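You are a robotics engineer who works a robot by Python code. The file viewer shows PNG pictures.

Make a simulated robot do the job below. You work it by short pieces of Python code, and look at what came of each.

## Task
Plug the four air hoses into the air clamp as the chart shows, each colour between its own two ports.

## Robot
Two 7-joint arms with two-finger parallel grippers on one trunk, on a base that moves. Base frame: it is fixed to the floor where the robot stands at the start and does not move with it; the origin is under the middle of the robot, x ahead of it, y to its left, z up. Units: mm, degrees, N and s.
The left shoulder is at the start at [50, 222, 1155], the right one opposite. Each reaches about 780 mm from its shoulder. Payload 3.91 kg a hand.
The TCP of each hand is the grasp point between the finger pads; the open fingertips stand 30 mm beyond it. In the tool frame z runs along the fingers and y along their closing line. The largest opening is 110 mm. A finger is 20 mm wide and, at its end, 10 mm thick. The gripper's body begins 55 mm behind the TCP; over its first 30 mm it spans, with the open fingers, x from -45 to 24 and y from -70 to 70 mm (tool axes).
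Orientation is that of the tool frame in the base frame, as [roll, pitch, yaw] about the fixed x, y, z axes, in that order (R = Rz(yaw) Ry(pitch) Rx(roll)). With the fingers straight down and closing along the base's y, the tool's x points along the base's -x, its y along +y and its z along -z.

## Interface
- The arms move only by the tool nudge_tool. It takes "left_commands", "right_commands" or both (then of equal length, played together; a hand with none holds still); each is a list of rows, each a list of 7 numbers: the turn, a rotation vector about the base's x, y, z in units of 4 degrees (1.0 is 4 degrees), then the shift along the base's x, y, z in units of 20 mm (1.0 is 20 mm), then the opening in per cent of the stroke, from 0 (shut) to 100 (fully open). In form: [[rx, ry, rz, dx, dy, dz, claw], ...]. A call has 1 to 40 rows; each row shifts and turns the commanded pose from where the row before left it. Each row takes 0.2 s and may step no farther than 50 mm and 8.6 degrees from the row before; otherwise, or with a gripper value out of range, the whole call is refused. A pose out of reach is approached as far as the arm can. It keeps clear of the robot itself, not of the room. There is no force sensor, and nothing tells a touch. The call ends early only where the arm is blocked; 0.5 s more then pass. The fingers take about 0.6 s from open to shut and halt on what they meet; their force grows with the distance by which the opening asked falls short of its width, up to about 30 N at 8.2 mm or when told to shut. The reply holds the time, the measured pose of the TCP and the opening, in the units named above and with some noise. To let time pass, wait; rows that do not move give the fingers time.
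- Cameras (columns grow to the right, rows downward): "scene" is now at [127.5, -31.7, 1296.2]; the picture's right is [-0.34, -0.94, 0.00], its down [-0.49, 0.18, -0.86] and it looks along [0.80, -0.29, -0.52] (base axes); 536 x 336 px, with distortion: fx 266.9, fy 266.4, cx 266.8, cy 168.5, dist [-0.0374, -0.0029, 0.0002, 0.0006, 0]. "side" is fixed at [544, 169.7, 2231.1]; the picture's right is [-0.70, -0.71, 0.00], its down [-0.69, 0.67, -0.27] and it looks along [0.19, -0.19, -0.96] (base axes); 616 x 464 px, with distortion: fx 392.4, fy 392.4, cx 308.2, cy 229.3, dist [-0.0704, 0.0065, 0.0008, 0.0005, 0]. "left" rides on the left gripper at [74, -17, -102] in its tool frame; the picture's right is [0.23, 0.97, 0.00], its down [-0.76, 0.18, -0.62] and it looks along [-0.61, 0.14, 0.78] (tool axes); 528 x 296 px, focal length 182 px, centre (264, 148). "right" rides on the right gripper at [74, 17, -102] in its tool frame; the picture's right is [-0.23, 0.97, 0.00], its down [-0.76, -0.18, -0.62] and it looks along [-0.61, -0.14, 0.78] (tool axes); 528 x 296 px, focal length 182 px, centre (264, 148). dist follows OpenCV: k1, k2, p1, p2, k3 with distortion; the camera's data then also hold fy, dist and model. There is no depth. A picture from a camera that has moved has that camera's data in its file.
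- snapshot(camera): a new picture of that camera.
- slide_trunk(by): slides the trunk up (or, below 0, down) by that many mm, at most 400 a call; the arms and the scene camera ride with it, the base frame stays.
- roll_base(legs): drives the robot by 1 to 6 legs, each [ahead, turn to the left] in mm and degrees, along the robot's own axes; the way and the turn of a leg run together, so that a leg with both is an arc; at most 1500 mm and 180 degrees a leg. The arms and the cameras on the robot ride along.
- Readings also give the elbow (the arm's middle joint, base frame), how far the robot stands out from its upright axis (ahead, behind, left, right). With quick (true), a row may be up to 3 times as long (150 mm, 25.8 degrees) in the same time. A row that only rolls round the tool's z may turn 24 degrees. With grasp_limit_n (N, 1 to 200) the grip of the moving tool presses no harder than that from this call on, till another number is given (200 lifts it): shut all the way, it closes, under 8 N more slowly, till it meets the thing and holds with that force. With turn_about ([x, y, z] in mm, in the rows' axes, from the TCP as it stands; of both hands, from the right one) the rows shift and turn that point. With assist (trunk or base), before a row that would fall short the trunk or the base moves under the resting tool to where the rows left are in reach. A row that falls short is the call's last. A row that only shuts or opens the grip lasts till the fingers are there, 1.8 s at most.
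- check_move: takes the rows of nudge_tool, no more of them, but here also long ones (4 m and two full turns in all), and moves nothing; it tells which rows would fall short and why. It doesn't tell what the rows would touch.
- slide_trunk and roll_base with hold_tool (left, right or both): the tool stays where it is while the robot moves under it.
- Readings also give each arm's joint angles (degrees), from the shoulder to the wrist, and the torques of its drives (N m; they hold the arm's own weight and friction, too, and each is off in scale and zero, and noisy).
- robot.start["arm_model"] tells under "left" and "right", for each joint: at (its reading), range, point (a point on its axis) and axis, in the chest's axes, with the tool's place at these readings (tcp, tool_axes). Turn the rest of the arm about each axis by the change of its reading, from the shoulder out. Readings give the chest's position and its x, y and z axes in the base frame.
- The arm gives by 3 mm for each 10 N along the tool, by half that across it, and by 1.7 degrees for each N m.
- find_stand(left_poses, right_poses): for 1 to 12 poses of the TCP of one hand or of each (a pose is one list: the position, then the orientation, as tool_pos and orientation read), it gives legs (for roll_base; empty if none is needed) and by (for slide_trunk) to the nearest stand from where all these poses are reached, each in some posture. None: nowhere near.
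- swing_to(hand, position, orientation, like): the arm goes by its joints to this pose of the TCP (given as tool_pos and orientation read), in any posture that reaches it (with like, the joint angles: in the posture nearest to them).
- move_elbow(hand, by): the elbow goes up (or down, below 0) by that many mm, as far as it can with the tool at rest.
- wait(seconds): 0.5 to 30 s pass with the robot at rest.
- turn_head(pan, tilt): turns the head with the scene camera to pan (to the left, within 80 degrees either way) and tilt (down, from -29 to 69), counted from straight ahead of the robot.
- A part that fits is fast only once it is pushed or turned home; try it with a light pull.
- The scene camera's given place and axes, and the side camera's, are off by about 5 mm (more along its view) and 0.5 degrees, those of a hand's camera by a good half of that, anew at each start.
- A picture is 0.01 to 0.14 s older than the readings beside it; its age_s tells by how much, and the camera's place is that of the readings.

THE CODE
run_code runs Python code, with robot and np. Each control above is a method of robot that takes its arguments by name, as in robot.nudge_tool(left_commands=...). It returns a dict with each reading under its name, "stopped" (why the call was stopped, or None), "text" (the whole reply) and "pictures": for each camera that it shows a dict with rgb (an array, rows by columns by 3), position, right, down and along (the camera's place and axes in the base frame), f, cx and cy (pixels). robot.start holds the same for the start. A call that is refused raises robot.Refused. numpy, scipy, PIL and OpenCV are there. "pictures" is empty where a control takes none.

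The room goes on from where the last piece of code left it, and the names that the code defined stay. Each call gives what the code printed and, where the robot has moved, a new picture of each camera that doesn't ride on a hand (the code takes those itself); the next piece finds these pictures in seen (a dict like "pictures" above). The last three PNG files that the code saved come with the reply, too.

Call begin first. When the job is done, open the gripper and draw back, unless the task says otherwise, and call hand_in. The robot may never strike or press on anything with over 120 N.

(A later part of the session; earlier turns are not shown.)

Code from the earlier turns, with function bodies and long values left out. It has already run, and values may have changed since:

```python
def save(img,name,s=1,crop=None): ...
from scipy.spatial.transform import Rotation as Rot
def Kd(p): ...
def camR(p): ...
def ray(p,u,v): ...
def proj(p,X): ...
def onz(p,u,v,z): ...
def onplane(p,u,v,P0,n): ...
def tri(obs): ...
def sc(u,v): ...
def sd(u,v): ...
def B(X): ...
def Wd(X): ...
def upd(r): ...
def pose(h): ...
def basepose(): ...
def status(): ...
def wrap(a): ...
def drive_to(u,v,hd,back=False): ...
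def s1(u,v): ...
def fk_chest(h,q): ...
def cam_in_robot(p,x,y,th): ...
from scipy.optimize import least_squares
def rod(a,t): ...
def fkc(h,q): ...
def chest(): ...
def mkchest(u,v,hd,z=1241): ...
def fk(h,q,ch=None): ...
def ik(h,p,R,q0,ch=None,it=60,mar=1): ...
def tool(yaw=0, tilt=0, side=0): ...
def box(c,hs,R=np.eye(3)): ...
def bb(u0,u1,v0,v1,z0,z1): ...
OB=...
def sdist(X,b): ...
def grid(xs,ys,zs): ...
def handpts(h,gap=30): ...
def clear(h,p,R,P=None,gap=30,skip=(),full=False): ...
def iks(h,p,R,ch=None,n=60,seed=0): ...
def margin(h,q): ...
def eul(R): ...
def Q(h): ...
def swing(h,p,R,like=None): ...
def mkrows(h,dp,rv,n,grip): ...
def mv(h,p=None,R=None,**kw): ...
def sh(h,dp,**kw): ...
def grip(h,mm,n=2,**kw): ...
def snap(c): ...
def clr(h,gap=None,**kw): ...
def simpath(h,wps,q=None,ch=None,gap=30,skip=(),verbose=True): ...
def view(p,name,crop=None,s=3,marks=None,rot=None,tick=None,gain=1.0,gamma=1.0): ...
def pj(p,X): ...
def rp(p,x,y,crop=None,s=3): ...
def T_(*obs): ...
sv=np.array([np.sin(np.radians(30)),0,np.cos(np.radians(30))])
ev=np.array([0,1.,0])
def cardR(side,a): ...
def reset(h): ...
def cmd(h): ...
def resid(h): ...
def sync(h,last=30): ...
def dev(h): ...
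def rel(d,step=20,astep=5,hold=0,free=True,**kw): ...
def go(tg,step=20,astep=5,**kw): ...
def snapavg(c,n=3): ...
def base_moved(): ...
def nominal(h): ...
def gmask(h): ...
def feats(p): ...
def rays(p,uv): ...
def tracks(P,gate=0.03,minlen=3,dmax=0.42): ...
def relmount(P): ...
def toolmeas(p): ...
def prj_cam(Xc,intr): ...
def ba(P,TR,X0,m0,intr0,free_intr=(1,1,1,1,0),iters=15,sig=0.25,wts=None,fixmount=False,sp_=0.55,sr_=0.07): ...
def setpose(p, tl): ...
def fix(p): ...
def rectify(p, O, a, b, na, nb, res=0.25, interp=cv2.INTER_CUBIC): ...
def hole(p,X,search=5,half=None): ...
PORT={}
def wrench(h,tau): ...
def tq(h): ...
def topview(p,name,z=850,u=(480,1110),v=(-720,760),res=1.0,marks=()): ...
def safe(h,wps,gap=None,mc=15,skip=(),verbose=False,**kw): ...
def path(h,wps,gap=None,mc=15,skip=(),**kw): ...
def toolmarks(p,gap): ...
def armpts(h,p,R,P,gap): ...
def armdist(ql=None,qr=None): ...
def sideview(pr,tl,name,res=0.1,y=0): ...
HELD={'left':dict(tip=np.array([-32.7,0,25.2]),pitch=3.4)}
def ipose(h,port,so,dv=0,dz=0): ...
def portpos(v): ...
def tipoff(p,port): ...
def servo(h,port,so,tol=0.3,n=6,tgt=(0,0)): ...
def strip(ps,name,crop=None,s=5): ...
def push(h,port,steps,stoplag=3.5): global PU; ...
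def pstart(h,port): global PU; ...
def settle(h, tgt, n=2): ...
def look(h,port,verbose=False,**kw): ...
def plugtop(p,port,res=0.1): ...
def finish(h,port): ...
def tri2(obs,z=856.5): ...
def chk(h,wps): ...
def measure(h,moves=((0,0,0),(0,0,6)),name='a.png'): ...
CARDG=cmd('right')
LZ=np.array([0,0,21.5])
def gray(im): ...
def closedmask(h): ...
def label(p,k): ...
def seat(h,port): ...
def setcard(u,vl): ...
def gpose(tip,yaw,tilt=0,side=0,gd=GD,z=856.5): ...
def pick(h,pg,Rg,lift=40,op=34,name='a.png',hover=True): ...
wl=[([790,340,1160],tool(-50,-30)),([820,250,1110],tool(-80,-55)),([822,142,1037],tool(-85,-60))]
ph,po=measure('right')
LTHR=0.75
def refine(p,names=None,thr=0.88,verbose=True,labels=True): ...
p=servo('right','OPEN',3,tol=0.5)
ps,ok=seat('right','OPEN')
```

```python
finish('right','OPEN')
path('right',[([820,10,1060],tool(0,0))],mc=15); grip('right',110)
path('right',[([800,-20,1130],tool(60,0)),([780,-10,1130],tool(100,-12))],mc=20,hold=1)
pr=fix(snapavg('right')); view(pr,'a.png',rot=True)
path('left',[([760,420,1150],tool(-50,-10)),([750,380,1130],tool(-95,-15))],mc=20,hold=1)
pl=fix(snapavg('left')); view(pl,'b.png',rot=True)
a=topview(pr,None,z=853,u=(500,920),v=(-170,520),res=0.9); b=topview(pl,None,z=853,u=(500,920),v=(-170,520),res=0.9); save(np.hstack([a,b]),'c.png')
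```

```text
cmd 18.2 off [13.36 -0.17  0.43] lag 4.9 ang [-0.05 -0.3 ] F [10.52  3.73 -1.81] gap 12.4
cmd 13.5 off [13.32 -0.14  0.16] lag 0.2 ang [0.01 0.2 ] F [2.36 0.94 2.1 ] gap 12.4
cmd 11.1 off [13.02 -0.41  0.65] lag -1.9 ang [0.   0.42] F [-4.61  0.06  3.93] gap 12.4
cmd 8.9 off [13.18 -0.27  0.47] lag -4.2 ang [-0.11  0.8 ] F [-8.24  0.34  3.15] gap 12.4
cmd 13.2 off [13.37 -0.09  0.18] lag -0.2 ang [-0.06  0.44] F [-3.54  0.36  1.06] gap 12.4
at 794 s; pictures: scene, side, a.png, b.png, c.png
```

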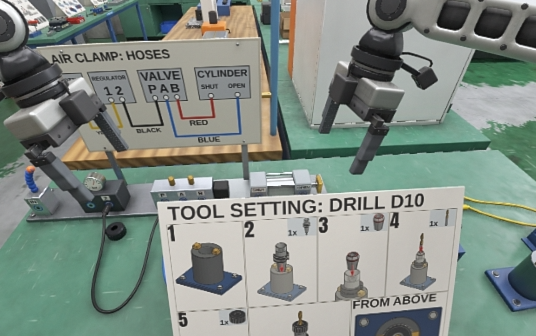

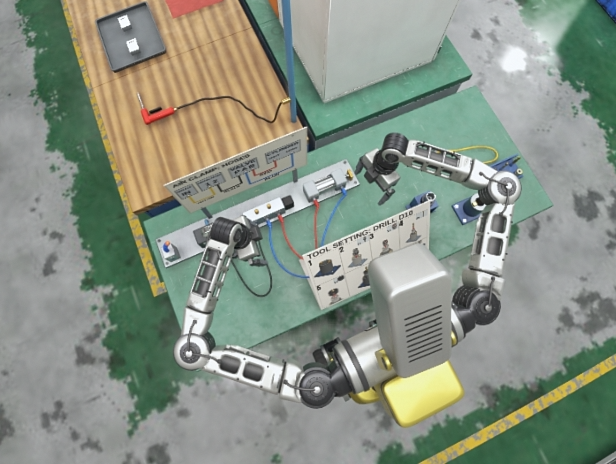

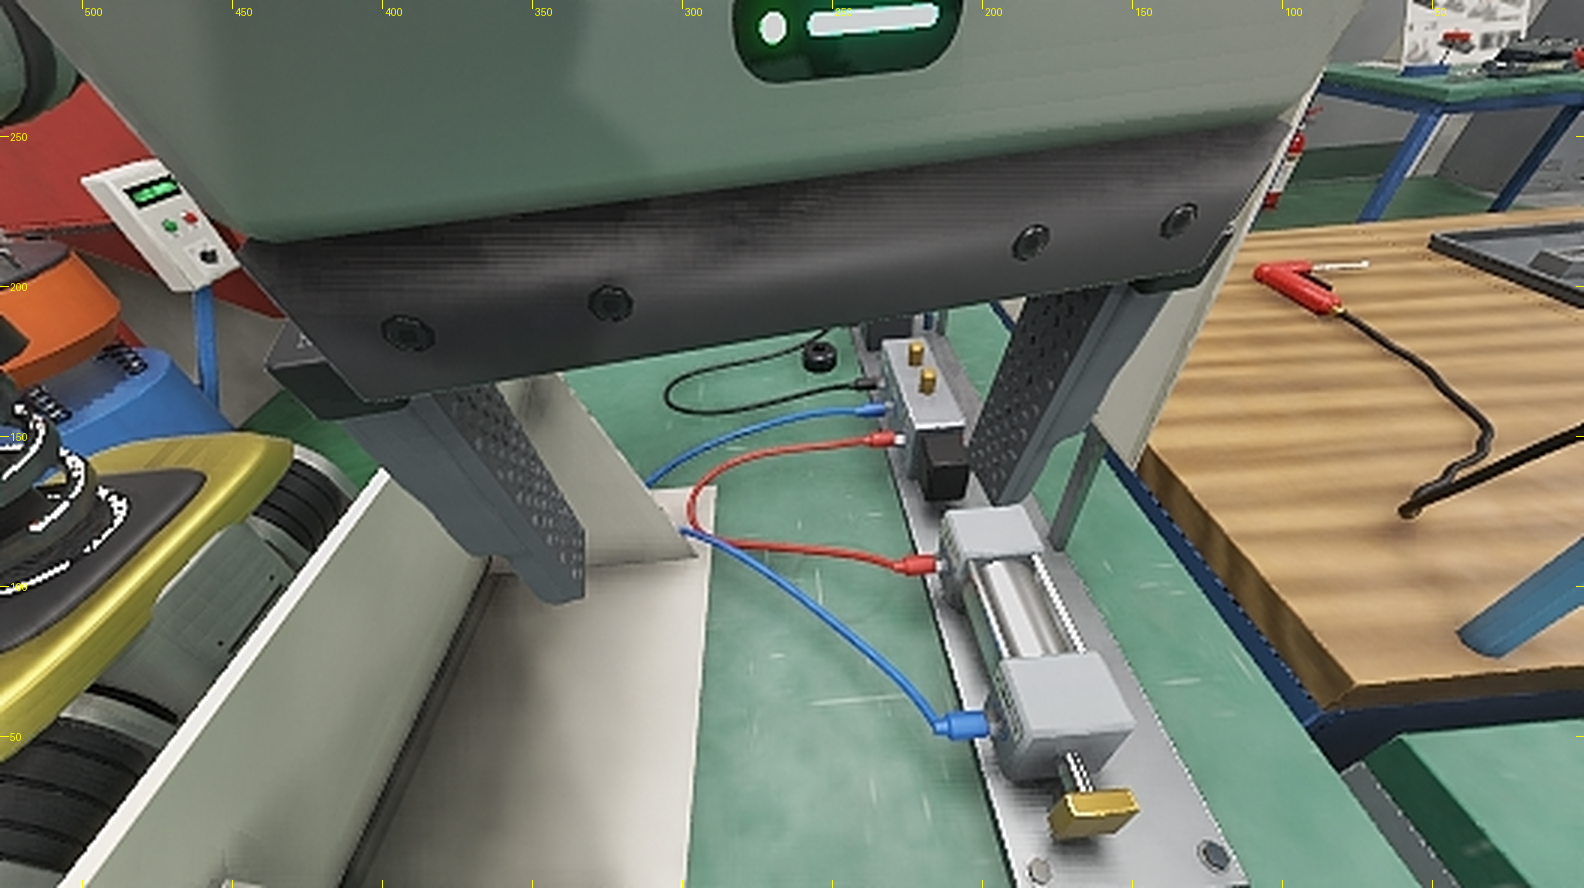

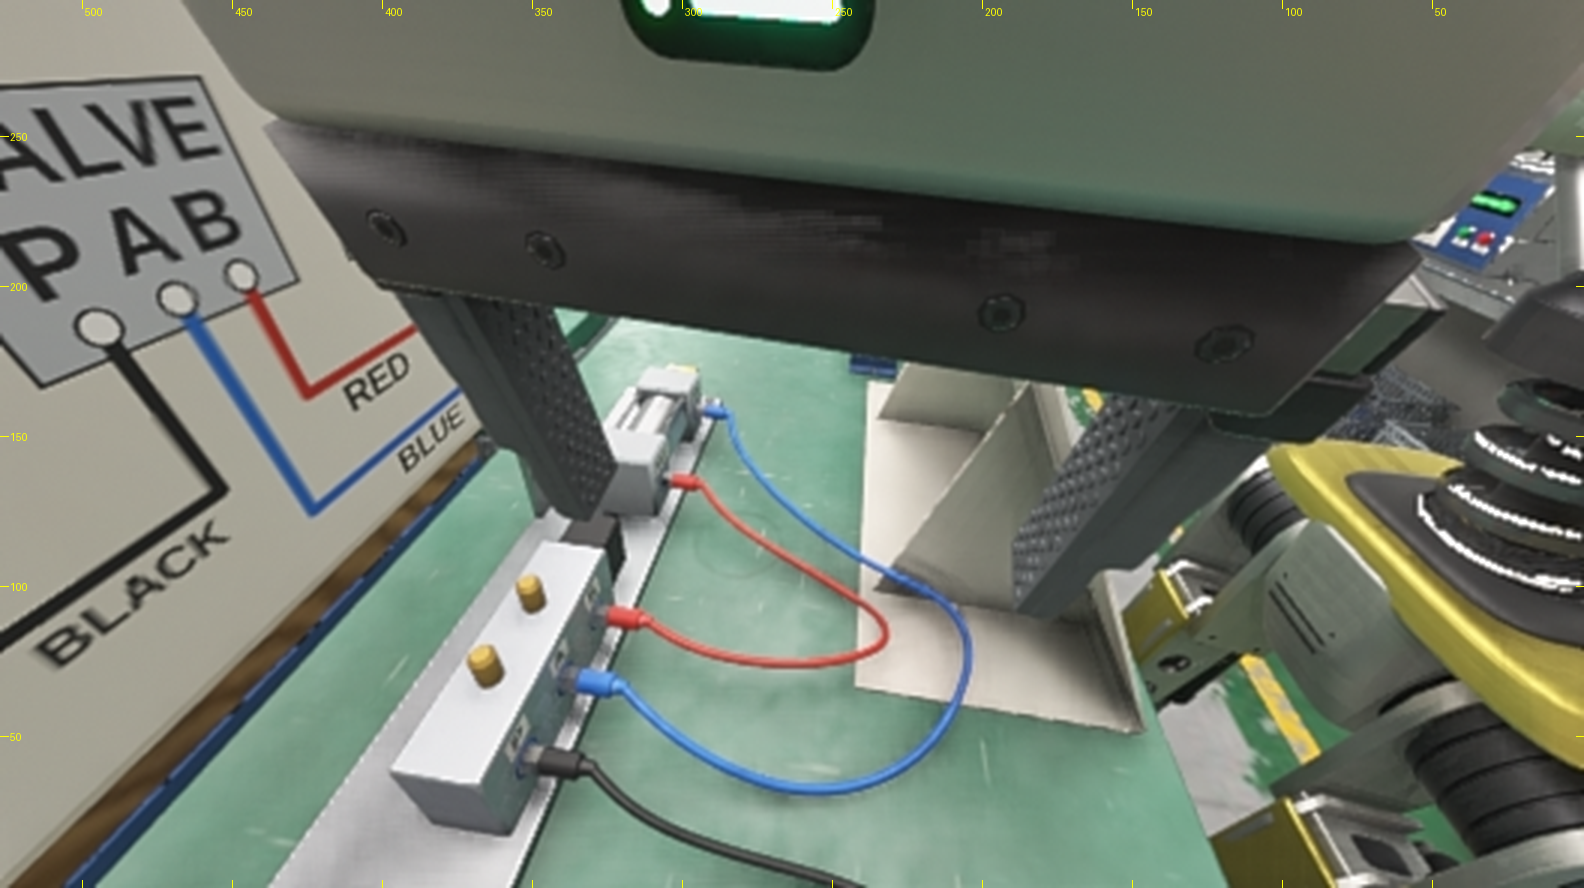

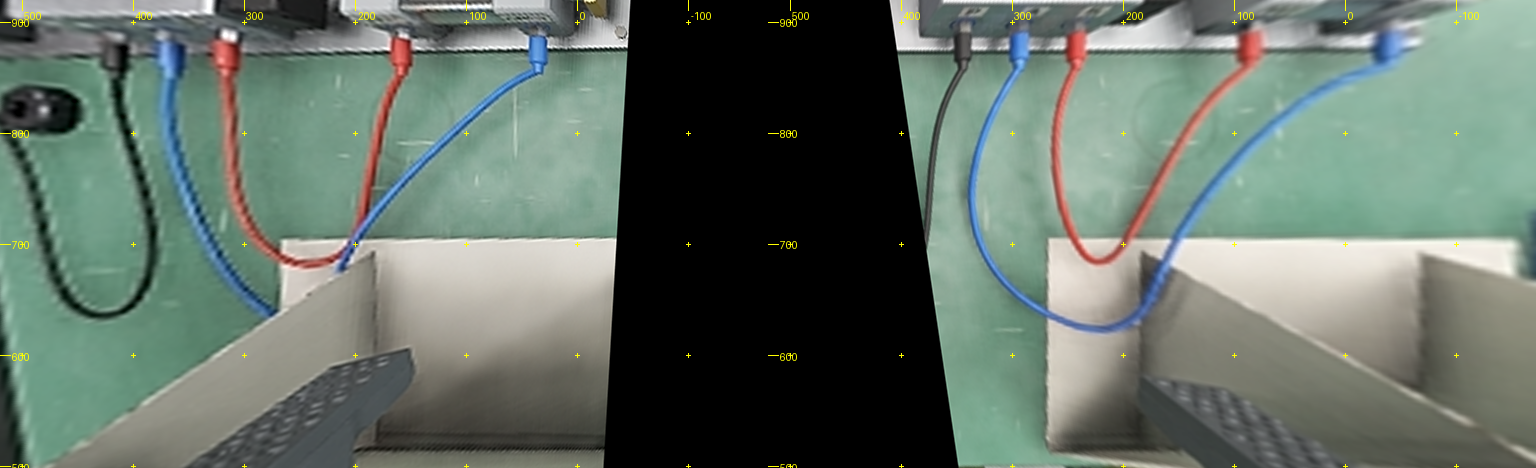

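```python
sync('right',5)
pgc=CARDG[0]+[1.0,0,1.0]; RR=cardR(-1,45)
path('right',[([770,-200,1200],tool(80,-25)),([660,-250,1160],tool(75,-40)),(pgc-ev*62+sv*15,RR)],mc=15,hold=1)
grip('right',50); sync('right',3)
p=fix(snapavg('right')); tp,tR=p['tl']
view(p,'a.png',(170,0,360,200),s=4,rot=True,marks=[pj(p,pgc),pj(p,[pgc-8*ev+70*sv,pgc-8*ev-230*sv])])
path('right',[(pgc,RR)],skip=('card',),step=10,hold=1); p=fix(snapavg('right')); tp,tR=p['tl']; print(tp,pgc,Q('right'))
view(p,'b.png',(190,20,340,190),s=4,rot=True,marks=[pj(p,[tp+tR@[0,0,30],tp+tR@[0,0,-30]])])
simpath('right',[(pgc+[119,76,0],RR)],gap=3,skip=('card','rib2','rib1'))
```

```text
[ 627.86 -144.74 1055.74] [ 629.9  -144.   1056.88] [  91.    79.4 -104.5   98.8  139.8  -86.9  -65.3]
right [ 748.9   -68.   1056.88] ok True margin 18.6 (49.3, 'body', 'tools') [  89.23   52.71 -102.51   74.36  145.36  -85.66  -63.55]
at 803 s; pictures: scene, side, a.png, b.png
```

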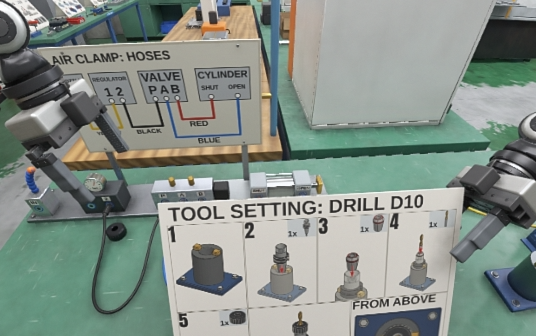

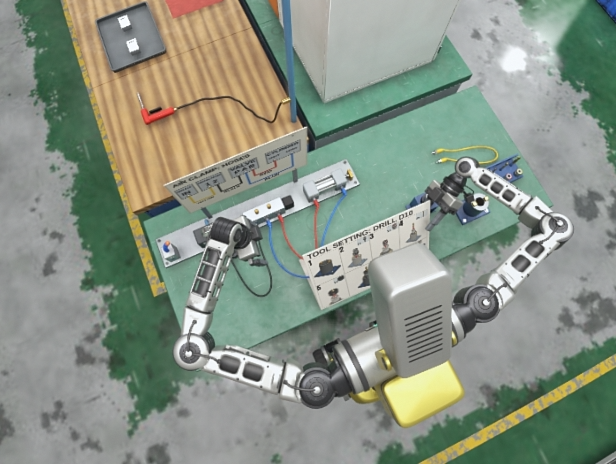

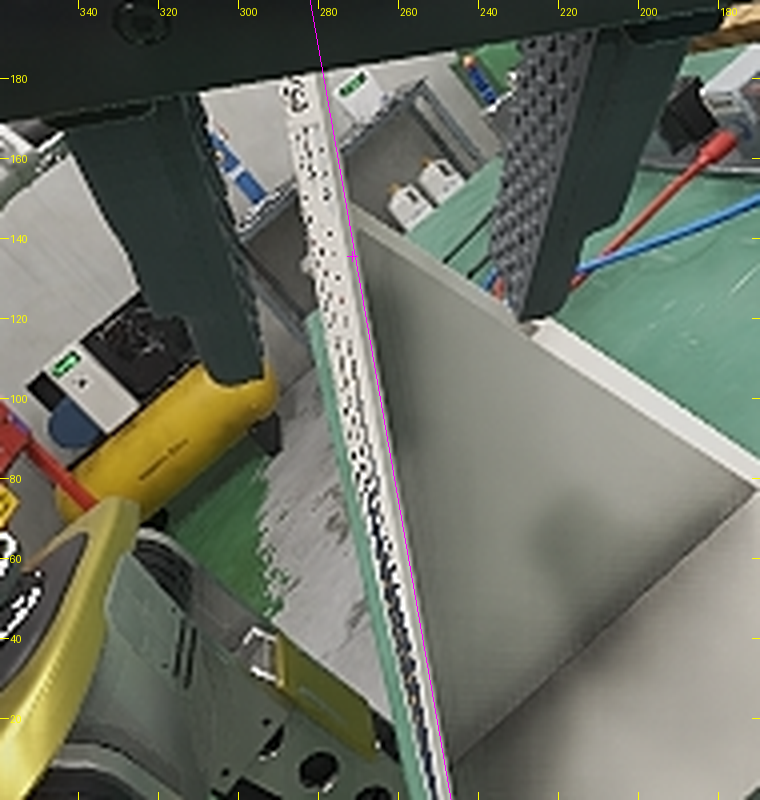

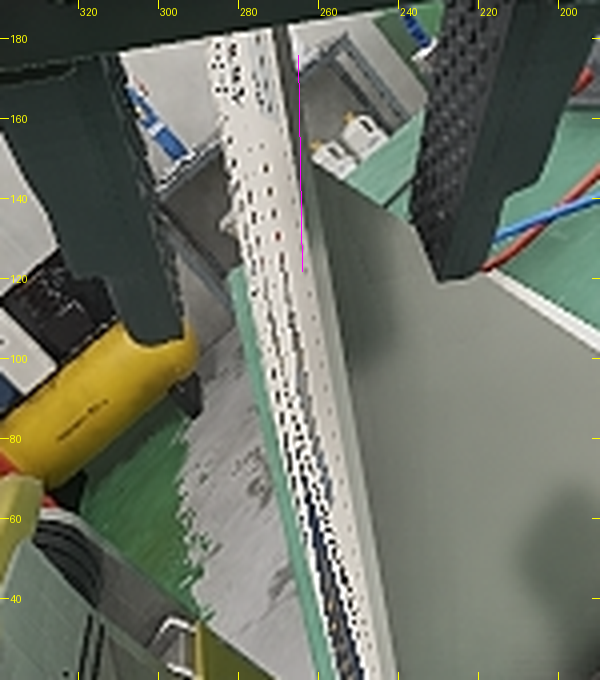

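```python
import inspect
status()
print(pose('left')); print(pose('right'))
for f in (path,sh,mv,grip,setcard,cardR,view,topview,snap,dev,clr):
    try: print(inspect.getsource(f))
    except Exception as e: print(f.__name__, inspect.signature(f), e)
```

```text
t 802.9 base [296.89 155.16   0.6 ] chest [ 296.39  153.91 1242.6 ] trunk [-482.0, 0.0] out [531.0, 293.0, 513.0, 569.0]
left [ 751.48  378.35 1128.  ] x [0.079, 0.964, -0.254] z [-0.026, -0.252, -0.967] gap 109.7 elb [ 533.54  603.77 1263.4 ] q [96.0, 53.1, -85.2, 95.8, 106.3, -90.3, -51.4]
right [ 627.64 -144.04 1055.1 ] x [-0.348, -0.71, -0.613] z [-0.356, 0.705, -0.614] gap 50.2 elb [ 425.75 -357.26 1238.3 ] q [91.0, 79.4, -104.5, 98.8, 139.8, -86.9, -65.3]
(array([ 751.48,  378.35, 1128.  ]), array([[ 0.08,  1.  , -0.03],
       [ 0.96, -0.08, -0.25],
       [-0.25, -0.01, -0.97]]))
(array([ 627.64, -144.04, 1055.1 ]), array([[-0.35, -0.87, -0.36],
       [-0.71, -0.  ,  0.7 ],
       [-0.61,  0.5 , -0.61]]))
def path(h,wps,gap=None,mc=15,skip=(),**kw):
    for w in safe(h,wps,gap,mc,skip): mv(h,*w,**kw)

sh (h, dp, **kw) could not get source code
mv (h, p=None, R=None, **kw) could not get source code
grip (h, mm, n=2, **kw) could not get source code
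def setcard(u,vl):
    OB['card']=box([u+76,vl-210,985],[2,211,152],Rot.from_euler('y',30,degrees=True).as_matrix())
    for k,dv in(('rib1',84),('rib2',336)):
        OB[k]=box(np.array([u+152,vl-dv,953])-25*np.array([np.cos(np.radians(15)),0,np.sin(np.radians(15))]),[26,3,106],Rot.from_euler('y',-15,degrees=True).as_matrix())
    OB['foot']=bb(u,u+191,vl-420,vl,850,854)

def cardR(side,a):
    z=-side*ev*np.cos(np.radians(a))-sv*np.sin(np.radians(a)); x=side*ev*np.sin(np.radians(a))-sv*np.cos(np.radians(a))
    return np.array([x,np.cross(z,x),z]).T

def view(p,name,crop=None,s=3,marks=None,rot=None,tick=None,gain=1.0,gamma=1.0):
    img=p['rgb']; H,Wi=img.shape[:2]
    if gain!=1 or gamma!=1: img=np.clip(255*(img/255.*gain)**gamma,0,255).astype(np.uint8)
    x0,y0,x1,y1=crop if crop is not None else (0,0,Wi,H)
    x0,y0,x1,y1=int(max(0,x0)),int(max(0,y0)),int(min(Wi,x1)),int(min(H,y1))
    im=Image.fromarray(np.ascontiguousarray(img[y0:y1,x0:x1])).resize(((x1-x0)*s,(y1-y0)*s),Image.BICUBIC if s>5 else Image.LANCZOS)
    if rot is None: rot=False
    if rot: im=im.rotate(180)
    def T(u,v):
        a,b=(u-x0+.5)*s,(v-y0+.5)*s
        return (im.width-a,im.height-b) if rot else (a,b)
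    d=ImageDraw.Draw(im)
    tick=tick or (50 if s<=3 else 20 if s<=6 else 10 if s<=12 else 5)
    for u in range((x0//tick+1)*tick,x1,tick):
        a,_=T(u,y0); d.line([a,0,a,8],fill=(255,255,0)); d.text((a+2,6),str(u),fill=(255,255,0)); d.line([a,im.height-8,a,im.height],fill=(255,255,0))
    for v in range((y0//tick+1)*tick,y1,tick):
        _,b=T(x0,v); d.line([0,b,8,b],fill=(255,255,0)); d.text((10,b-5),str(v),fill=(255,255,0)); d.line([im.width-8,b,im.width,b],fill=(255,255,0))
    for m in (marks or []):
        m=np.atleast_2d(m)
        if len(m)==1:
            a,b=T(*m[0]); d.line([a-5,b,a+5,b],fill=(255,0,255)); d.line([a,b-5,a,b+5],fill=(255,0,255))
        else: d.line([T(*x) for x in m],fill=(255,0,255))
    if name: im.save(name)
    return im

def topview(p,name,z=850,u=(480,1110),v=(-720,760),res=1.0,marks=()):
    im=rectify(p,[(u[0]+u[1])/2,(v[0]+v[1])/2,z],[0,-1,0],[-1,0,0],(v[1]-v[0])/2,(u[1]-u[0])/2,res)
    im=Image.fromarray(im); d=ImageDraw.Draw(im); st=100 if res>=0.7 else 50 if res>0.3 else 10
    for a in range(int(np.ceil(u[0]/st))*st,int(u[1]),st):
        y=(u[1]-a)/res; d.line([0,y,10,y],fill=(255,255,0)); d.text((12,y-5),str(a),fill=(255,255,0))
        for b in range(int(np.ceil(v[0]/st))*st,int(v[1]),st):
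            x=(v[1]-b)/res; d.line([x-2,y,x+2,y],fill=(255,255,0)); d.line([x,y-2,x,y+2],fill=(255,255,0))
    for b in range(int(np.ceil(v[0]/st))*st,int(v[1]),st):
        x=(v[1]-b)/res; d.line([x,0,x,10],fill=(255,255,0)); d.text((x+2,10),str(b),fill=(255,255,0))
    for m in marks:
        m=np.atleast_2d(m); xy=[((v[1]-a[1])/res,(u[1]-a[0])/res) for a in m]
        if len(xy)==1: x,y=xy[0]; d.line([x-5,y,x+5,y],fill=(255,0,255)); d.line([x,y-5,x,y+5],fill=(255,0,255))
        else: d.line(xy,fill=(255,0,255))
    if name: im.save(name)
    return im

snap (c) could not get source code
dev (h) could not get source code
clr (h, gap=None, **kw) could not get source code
at 803 s; pictures: none, as the robot has not moved
```

```python
print(list(OB.keys()))
view(snap('scene'),'a.png',s=2)
view(snap('left'),'b.png',s=2,rot=True)
view(snap('right'),'c.png',s=2,rot=True)
print(cmd('right'),cmd('left'))
```

```text
['card', 'hchart', 'valve', 'sil', 'cyl', 'reg', 'gauge', 'noz', 'noztip', 'bench', 'tools', 'pole', 'rib1', 'rib2', 'foot', 'tools2', 'tools3', 'nut']
(array([ 629.9 , -144.  , 1056.88]), array([[-0.35, -0.87, -0.35],
       [-0.71,  0.  ,  0.71],
       [-0.61,  0.5 , -0.61]])) (array([ 750.,  380., 1130.]), array([[ 0.08,  1.  , -0.02],
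       [ 0.96, -0.09, -0.26],
       [-0.26,  0.  , -0.97]]))
at 803 s; pictures: a.png, b.png, c.png
```

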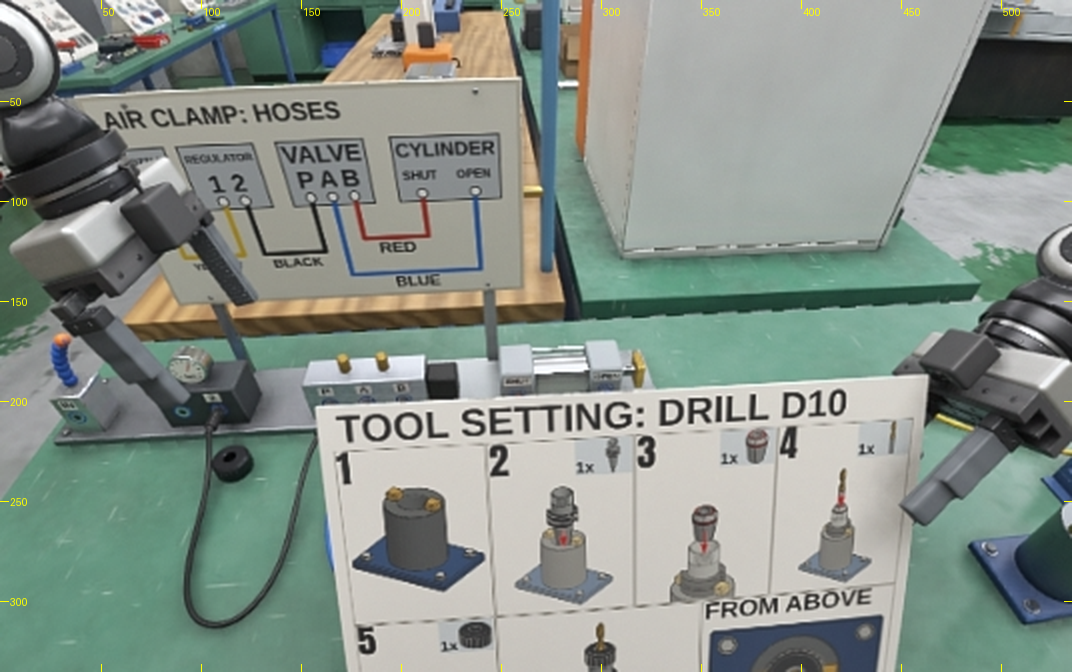

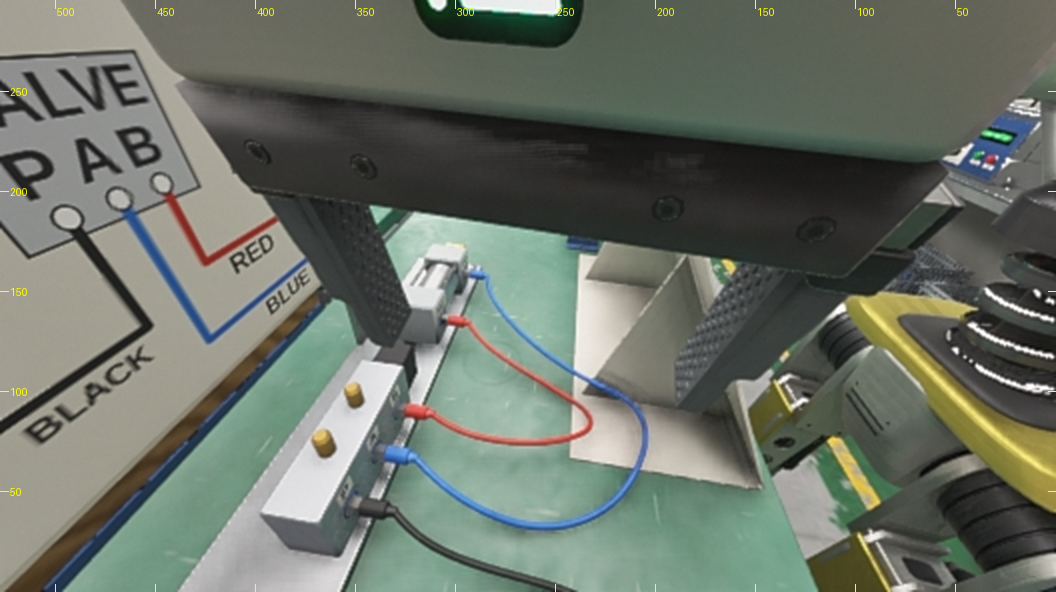

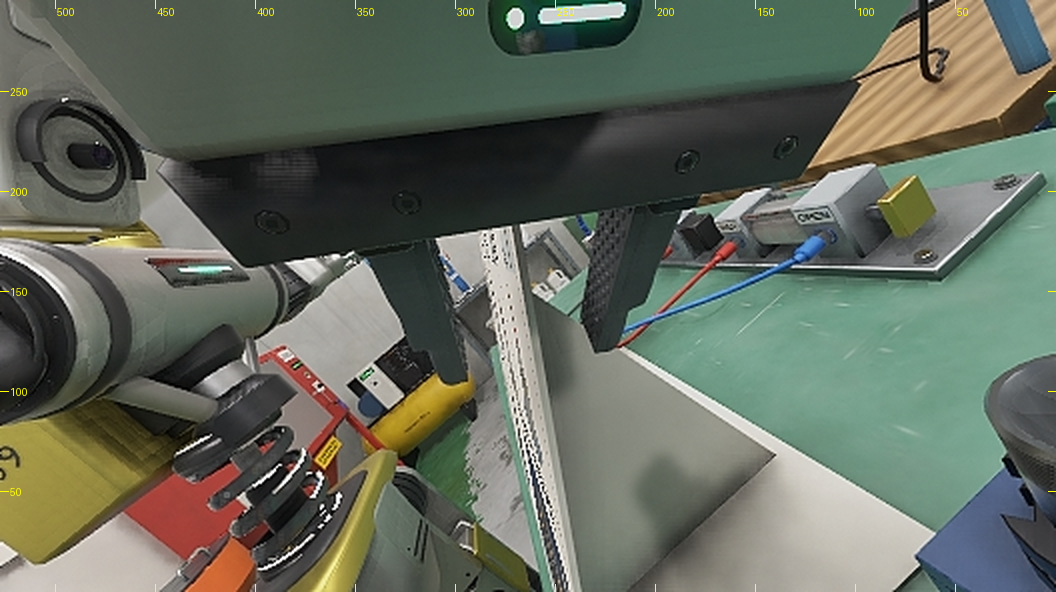

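```python
path('left',[(np.array([770,460,1130.]),tool(-95,-15))])
print(armdist())
r=grip('right',0,n=6)
status(); print(dev('right'))
view(snap('left'),'b.png',s=2,rot=True)
view(snap('right'),'c.png',s=2,rot=True)
```

```text
344.39863568990575
t 805.9 base [296.89 155.16   0.6 ] chest [ 296.39  153.91 1242.6 ] trunk [-482.0, 0.0] out [552.0, 293.0, 524.0, 569.0]
left [ 772.73  458.74 1129.4 ] x [0.083, 0.964, -0.254] z [-0.027, -0.252, -0.967] gap 109.7 elb [ 515.22  618.23 1260.1 ] q [94.8, 57.5, -83.6, 85.2, 105.4, -95.0, -65.7]
right [ 627.72 -144.54 1055.3 ] x [-0.352, -0.71, -0.61] z [-0.351, 0.705, -0.617] gap 3.1 elb [ 426.01 -356.53 1240.4 ] q [91.1, 79.5, -104.4, 98.9, 139.7, -86.8, -65.0]
[-2.18 -0.54 -1.58 -0.26 -0.16 -0.04]
at 806 s; pictures: scene, side, b.png, c.png
```

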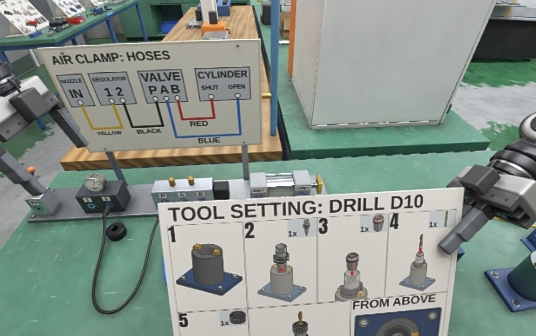

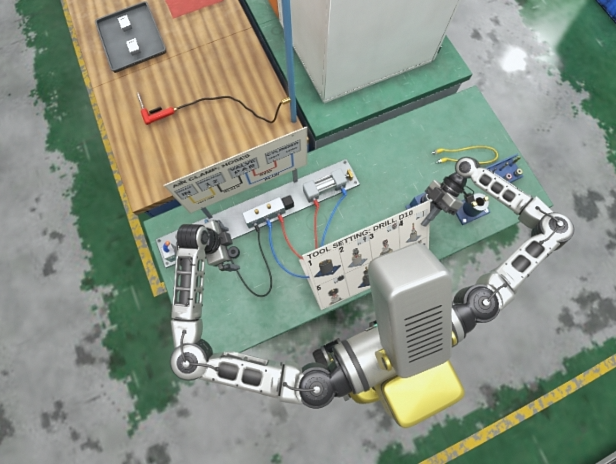

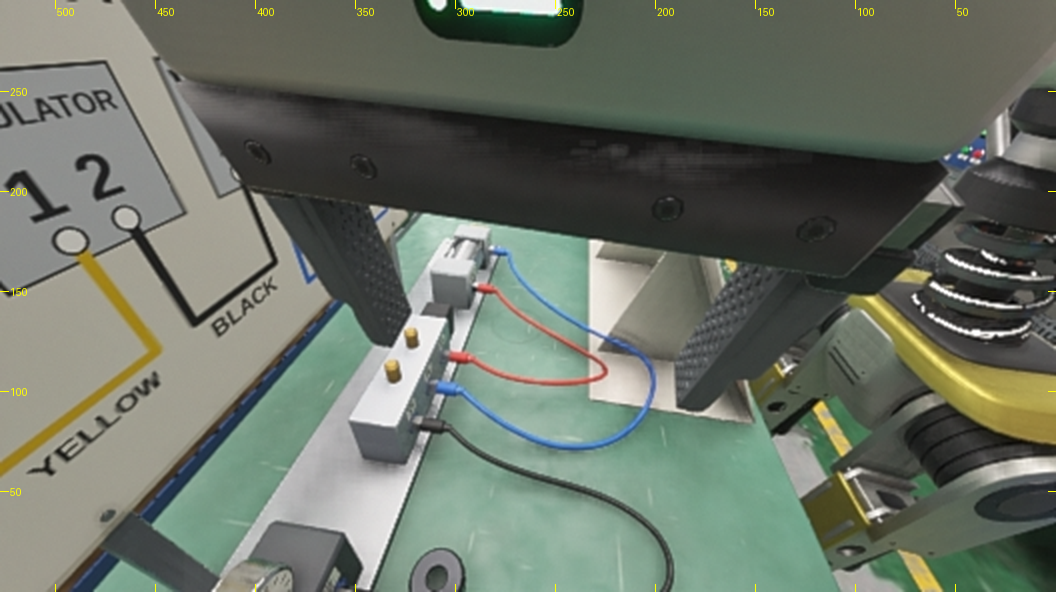

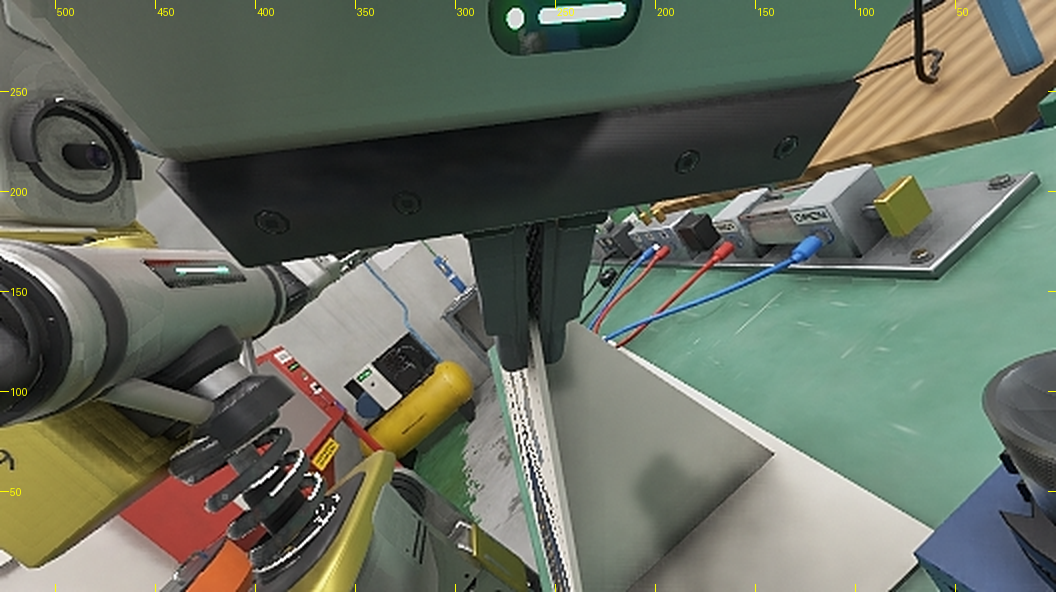

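```python
sh('right',[40,25.5,0],step=6,free=False)
print(dev('right'))
pl=snap('left')
view(pl,'b.png',crop=(130,10,380,190),s=4,rot=True)
view(snap('right'),'c.png',s=2,rot=True)
```

```text
[-0.79  0.17 -0.68 -0.19 -0.02  0.79]
at 808 s; pictures: scene, side, b.png, c.png
```

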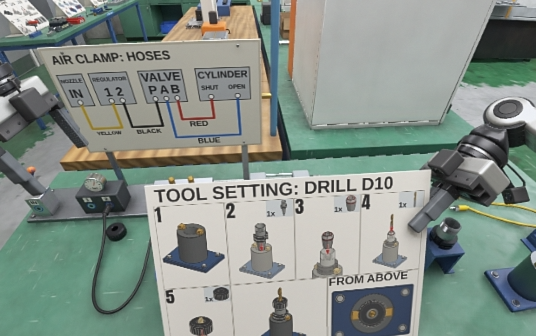

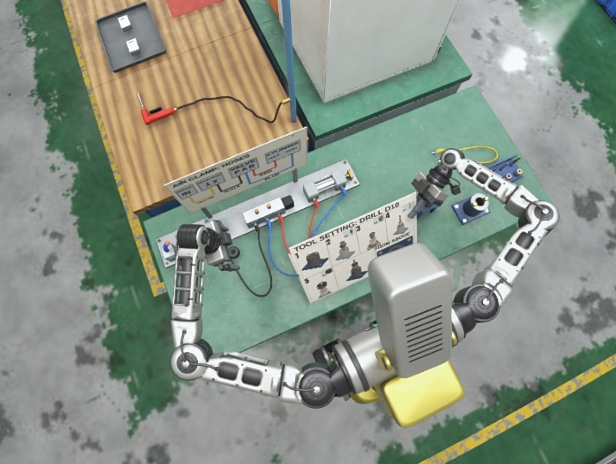

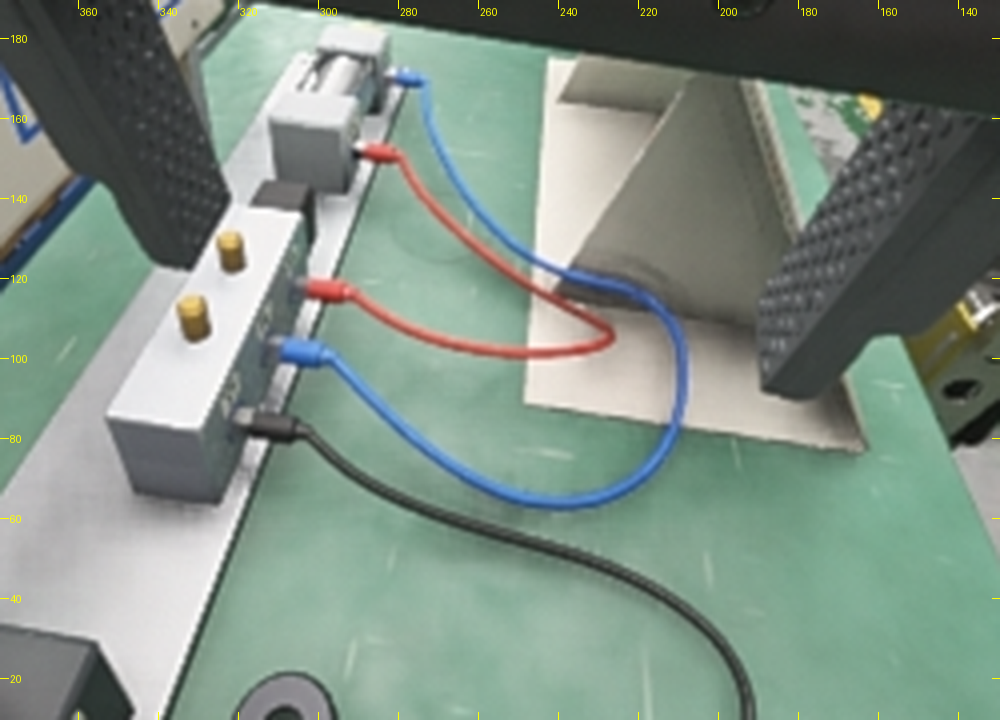

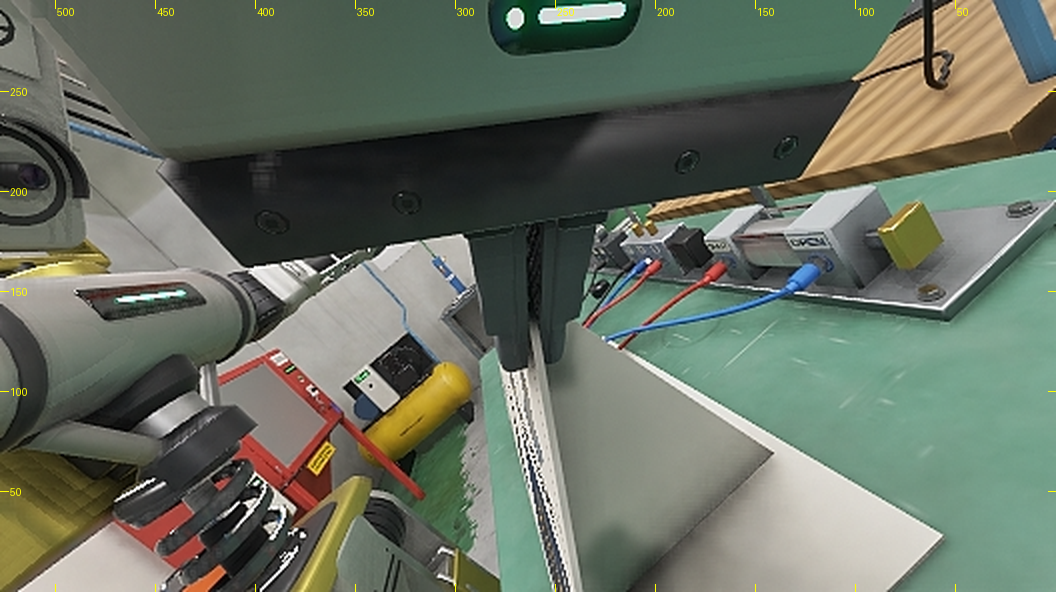

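```python
sh('right',[35,30,0],step=6,free=False)
print(dev('right'))
pl=snap('left')
view(pl,'b.png',crop=(130,10,380,190),s=4,rot=True)
view(snap('right'),'c.png',s=2,rot=True)
```

```text
[ 0.28  1.87 -0.78 -0.19 -0.02  0.79]
at 810 s; pictures: scene, side, b.png, c.png
```

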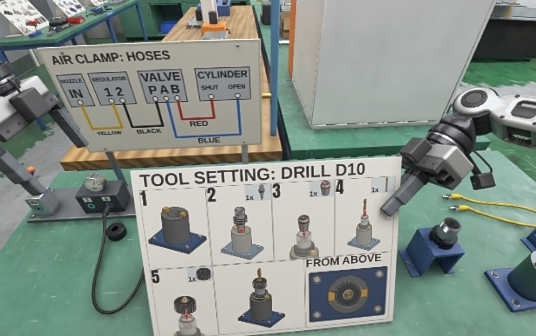

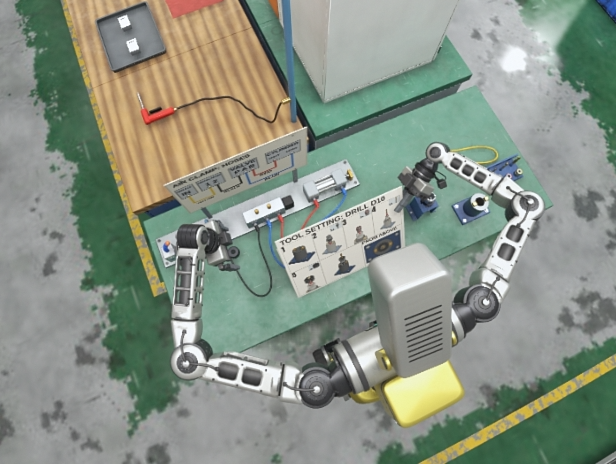

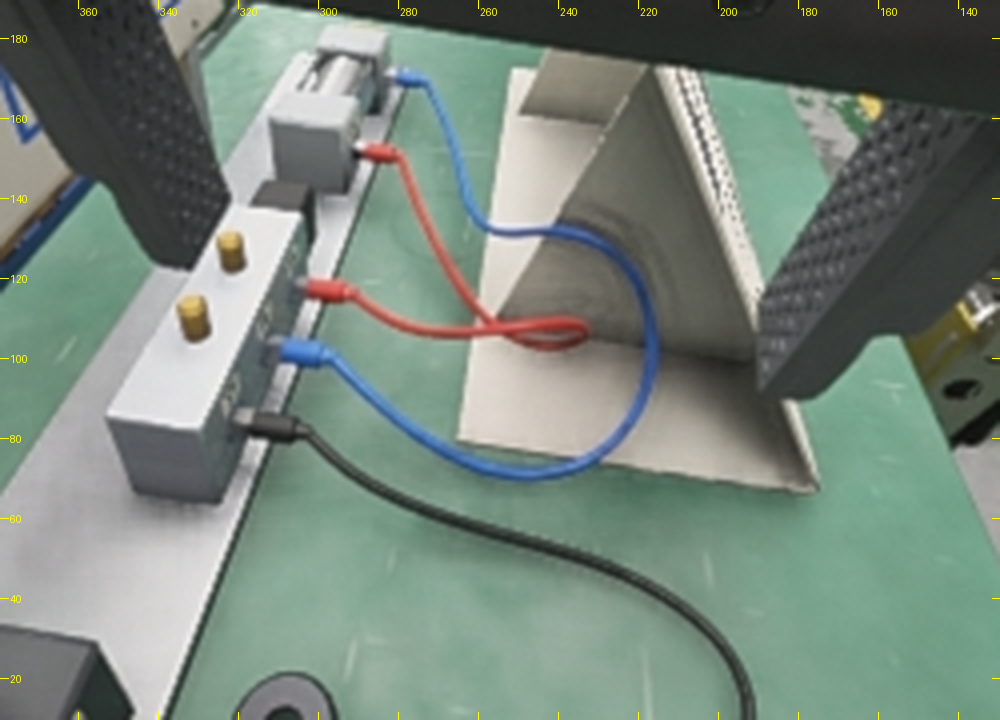

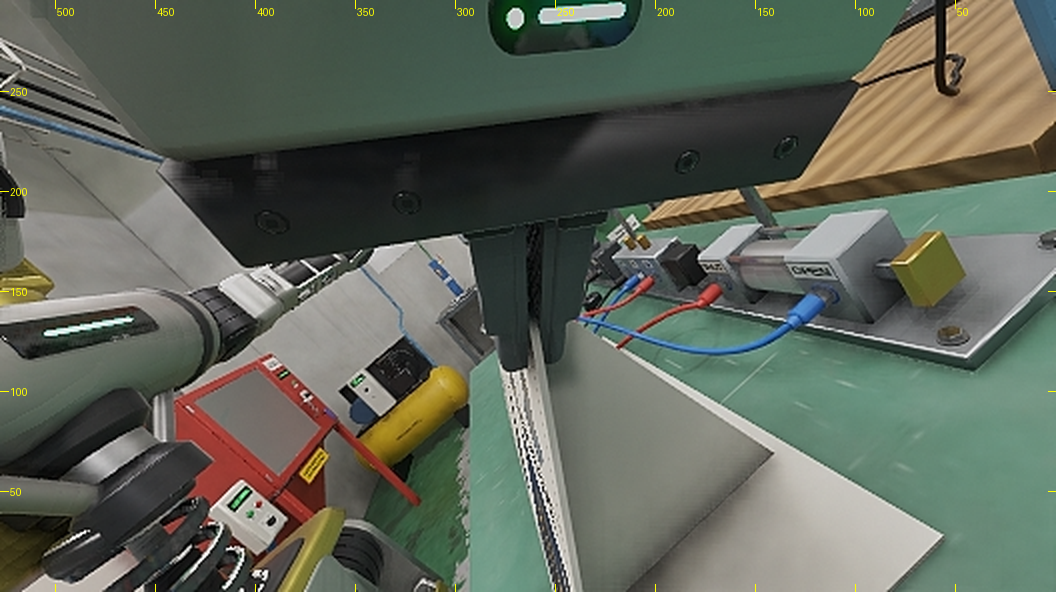

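```python
sh('right',[22,14,0],step=5,free=False)
print(dev('right'))
pl=snap('left')
view(pl,'b.png',crop=(130,10,380,190),s=4,rot=True)
view(snap('right'),'c.png',s=2,rot=True)
```

```text
[-0.32 -0.21 -2.18 -0.37  0.06  0.89]
at 811 s; pictures: scene, side, b.png, c.png
```

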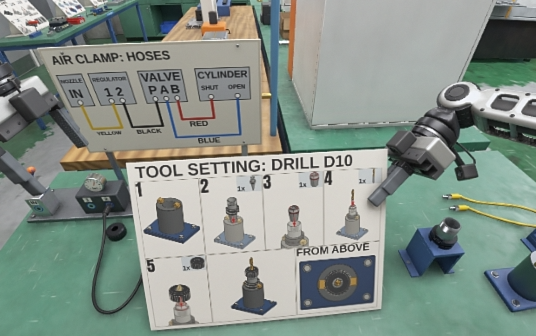

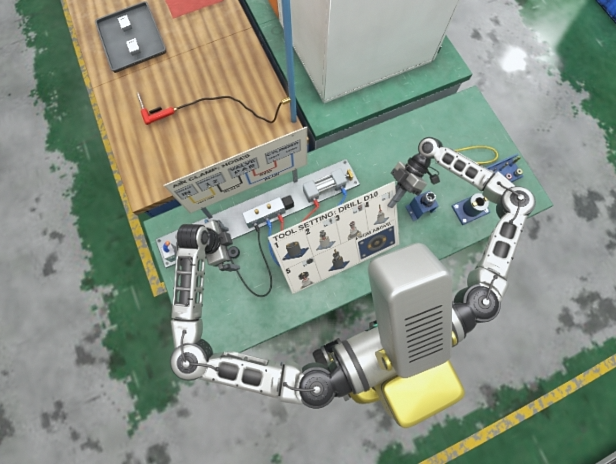

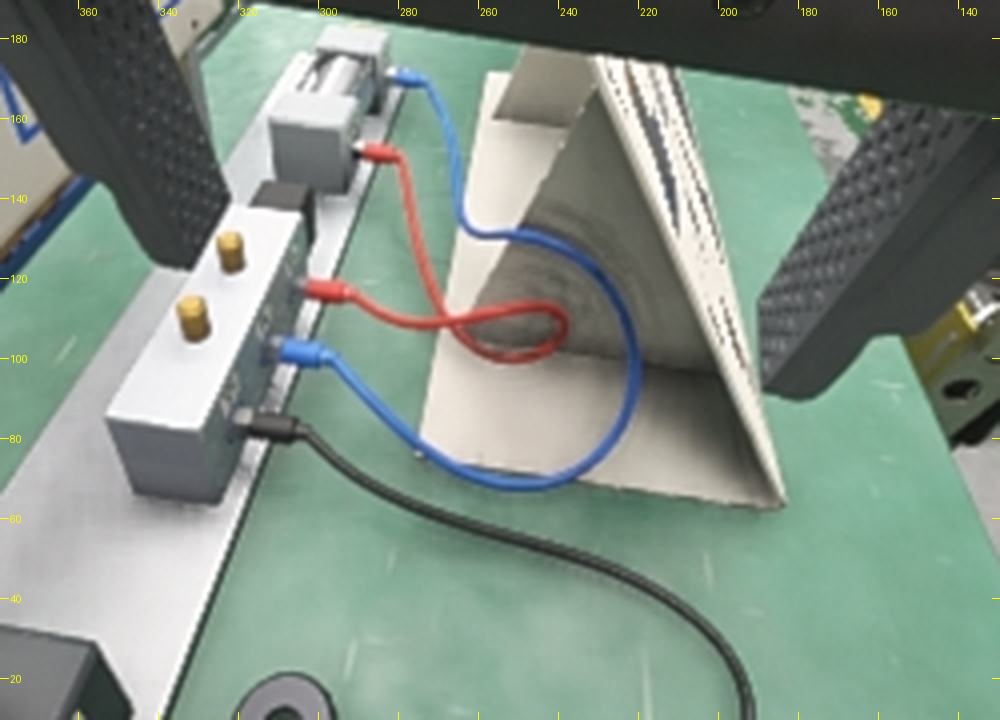

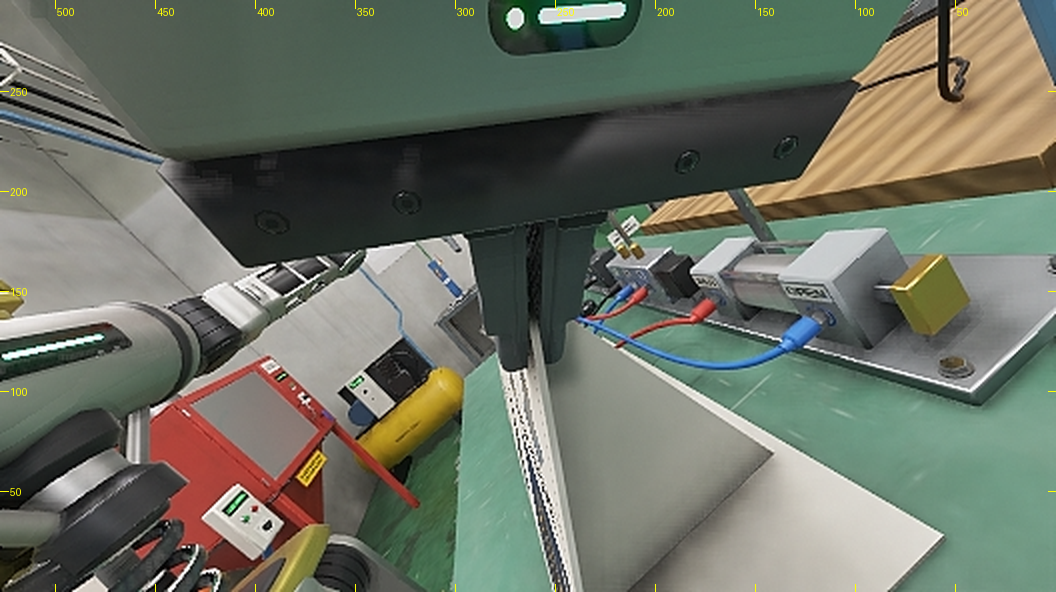

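```python
sh('right',[19,9,0],step=4,free=False)
print(dev('right'))
pl=snap('left')
view(pl,'b.png',crop=(130,10,380,190),s=4,rot=True)
view(snap('right'),'c.png',s=2,rot=True)
topview(snap('scene'),'a.png',z=850,u=(500,950),v=(-200,600),res=0.8,marks=[[(655.5,357.5),(655.5,-62.5)]])
```

```text
[-0.01 -0.29 -1.38 -0.19 -0.02  0.69]
at 813 s; pictures: scene, side, b.png, c.png, a.png
```

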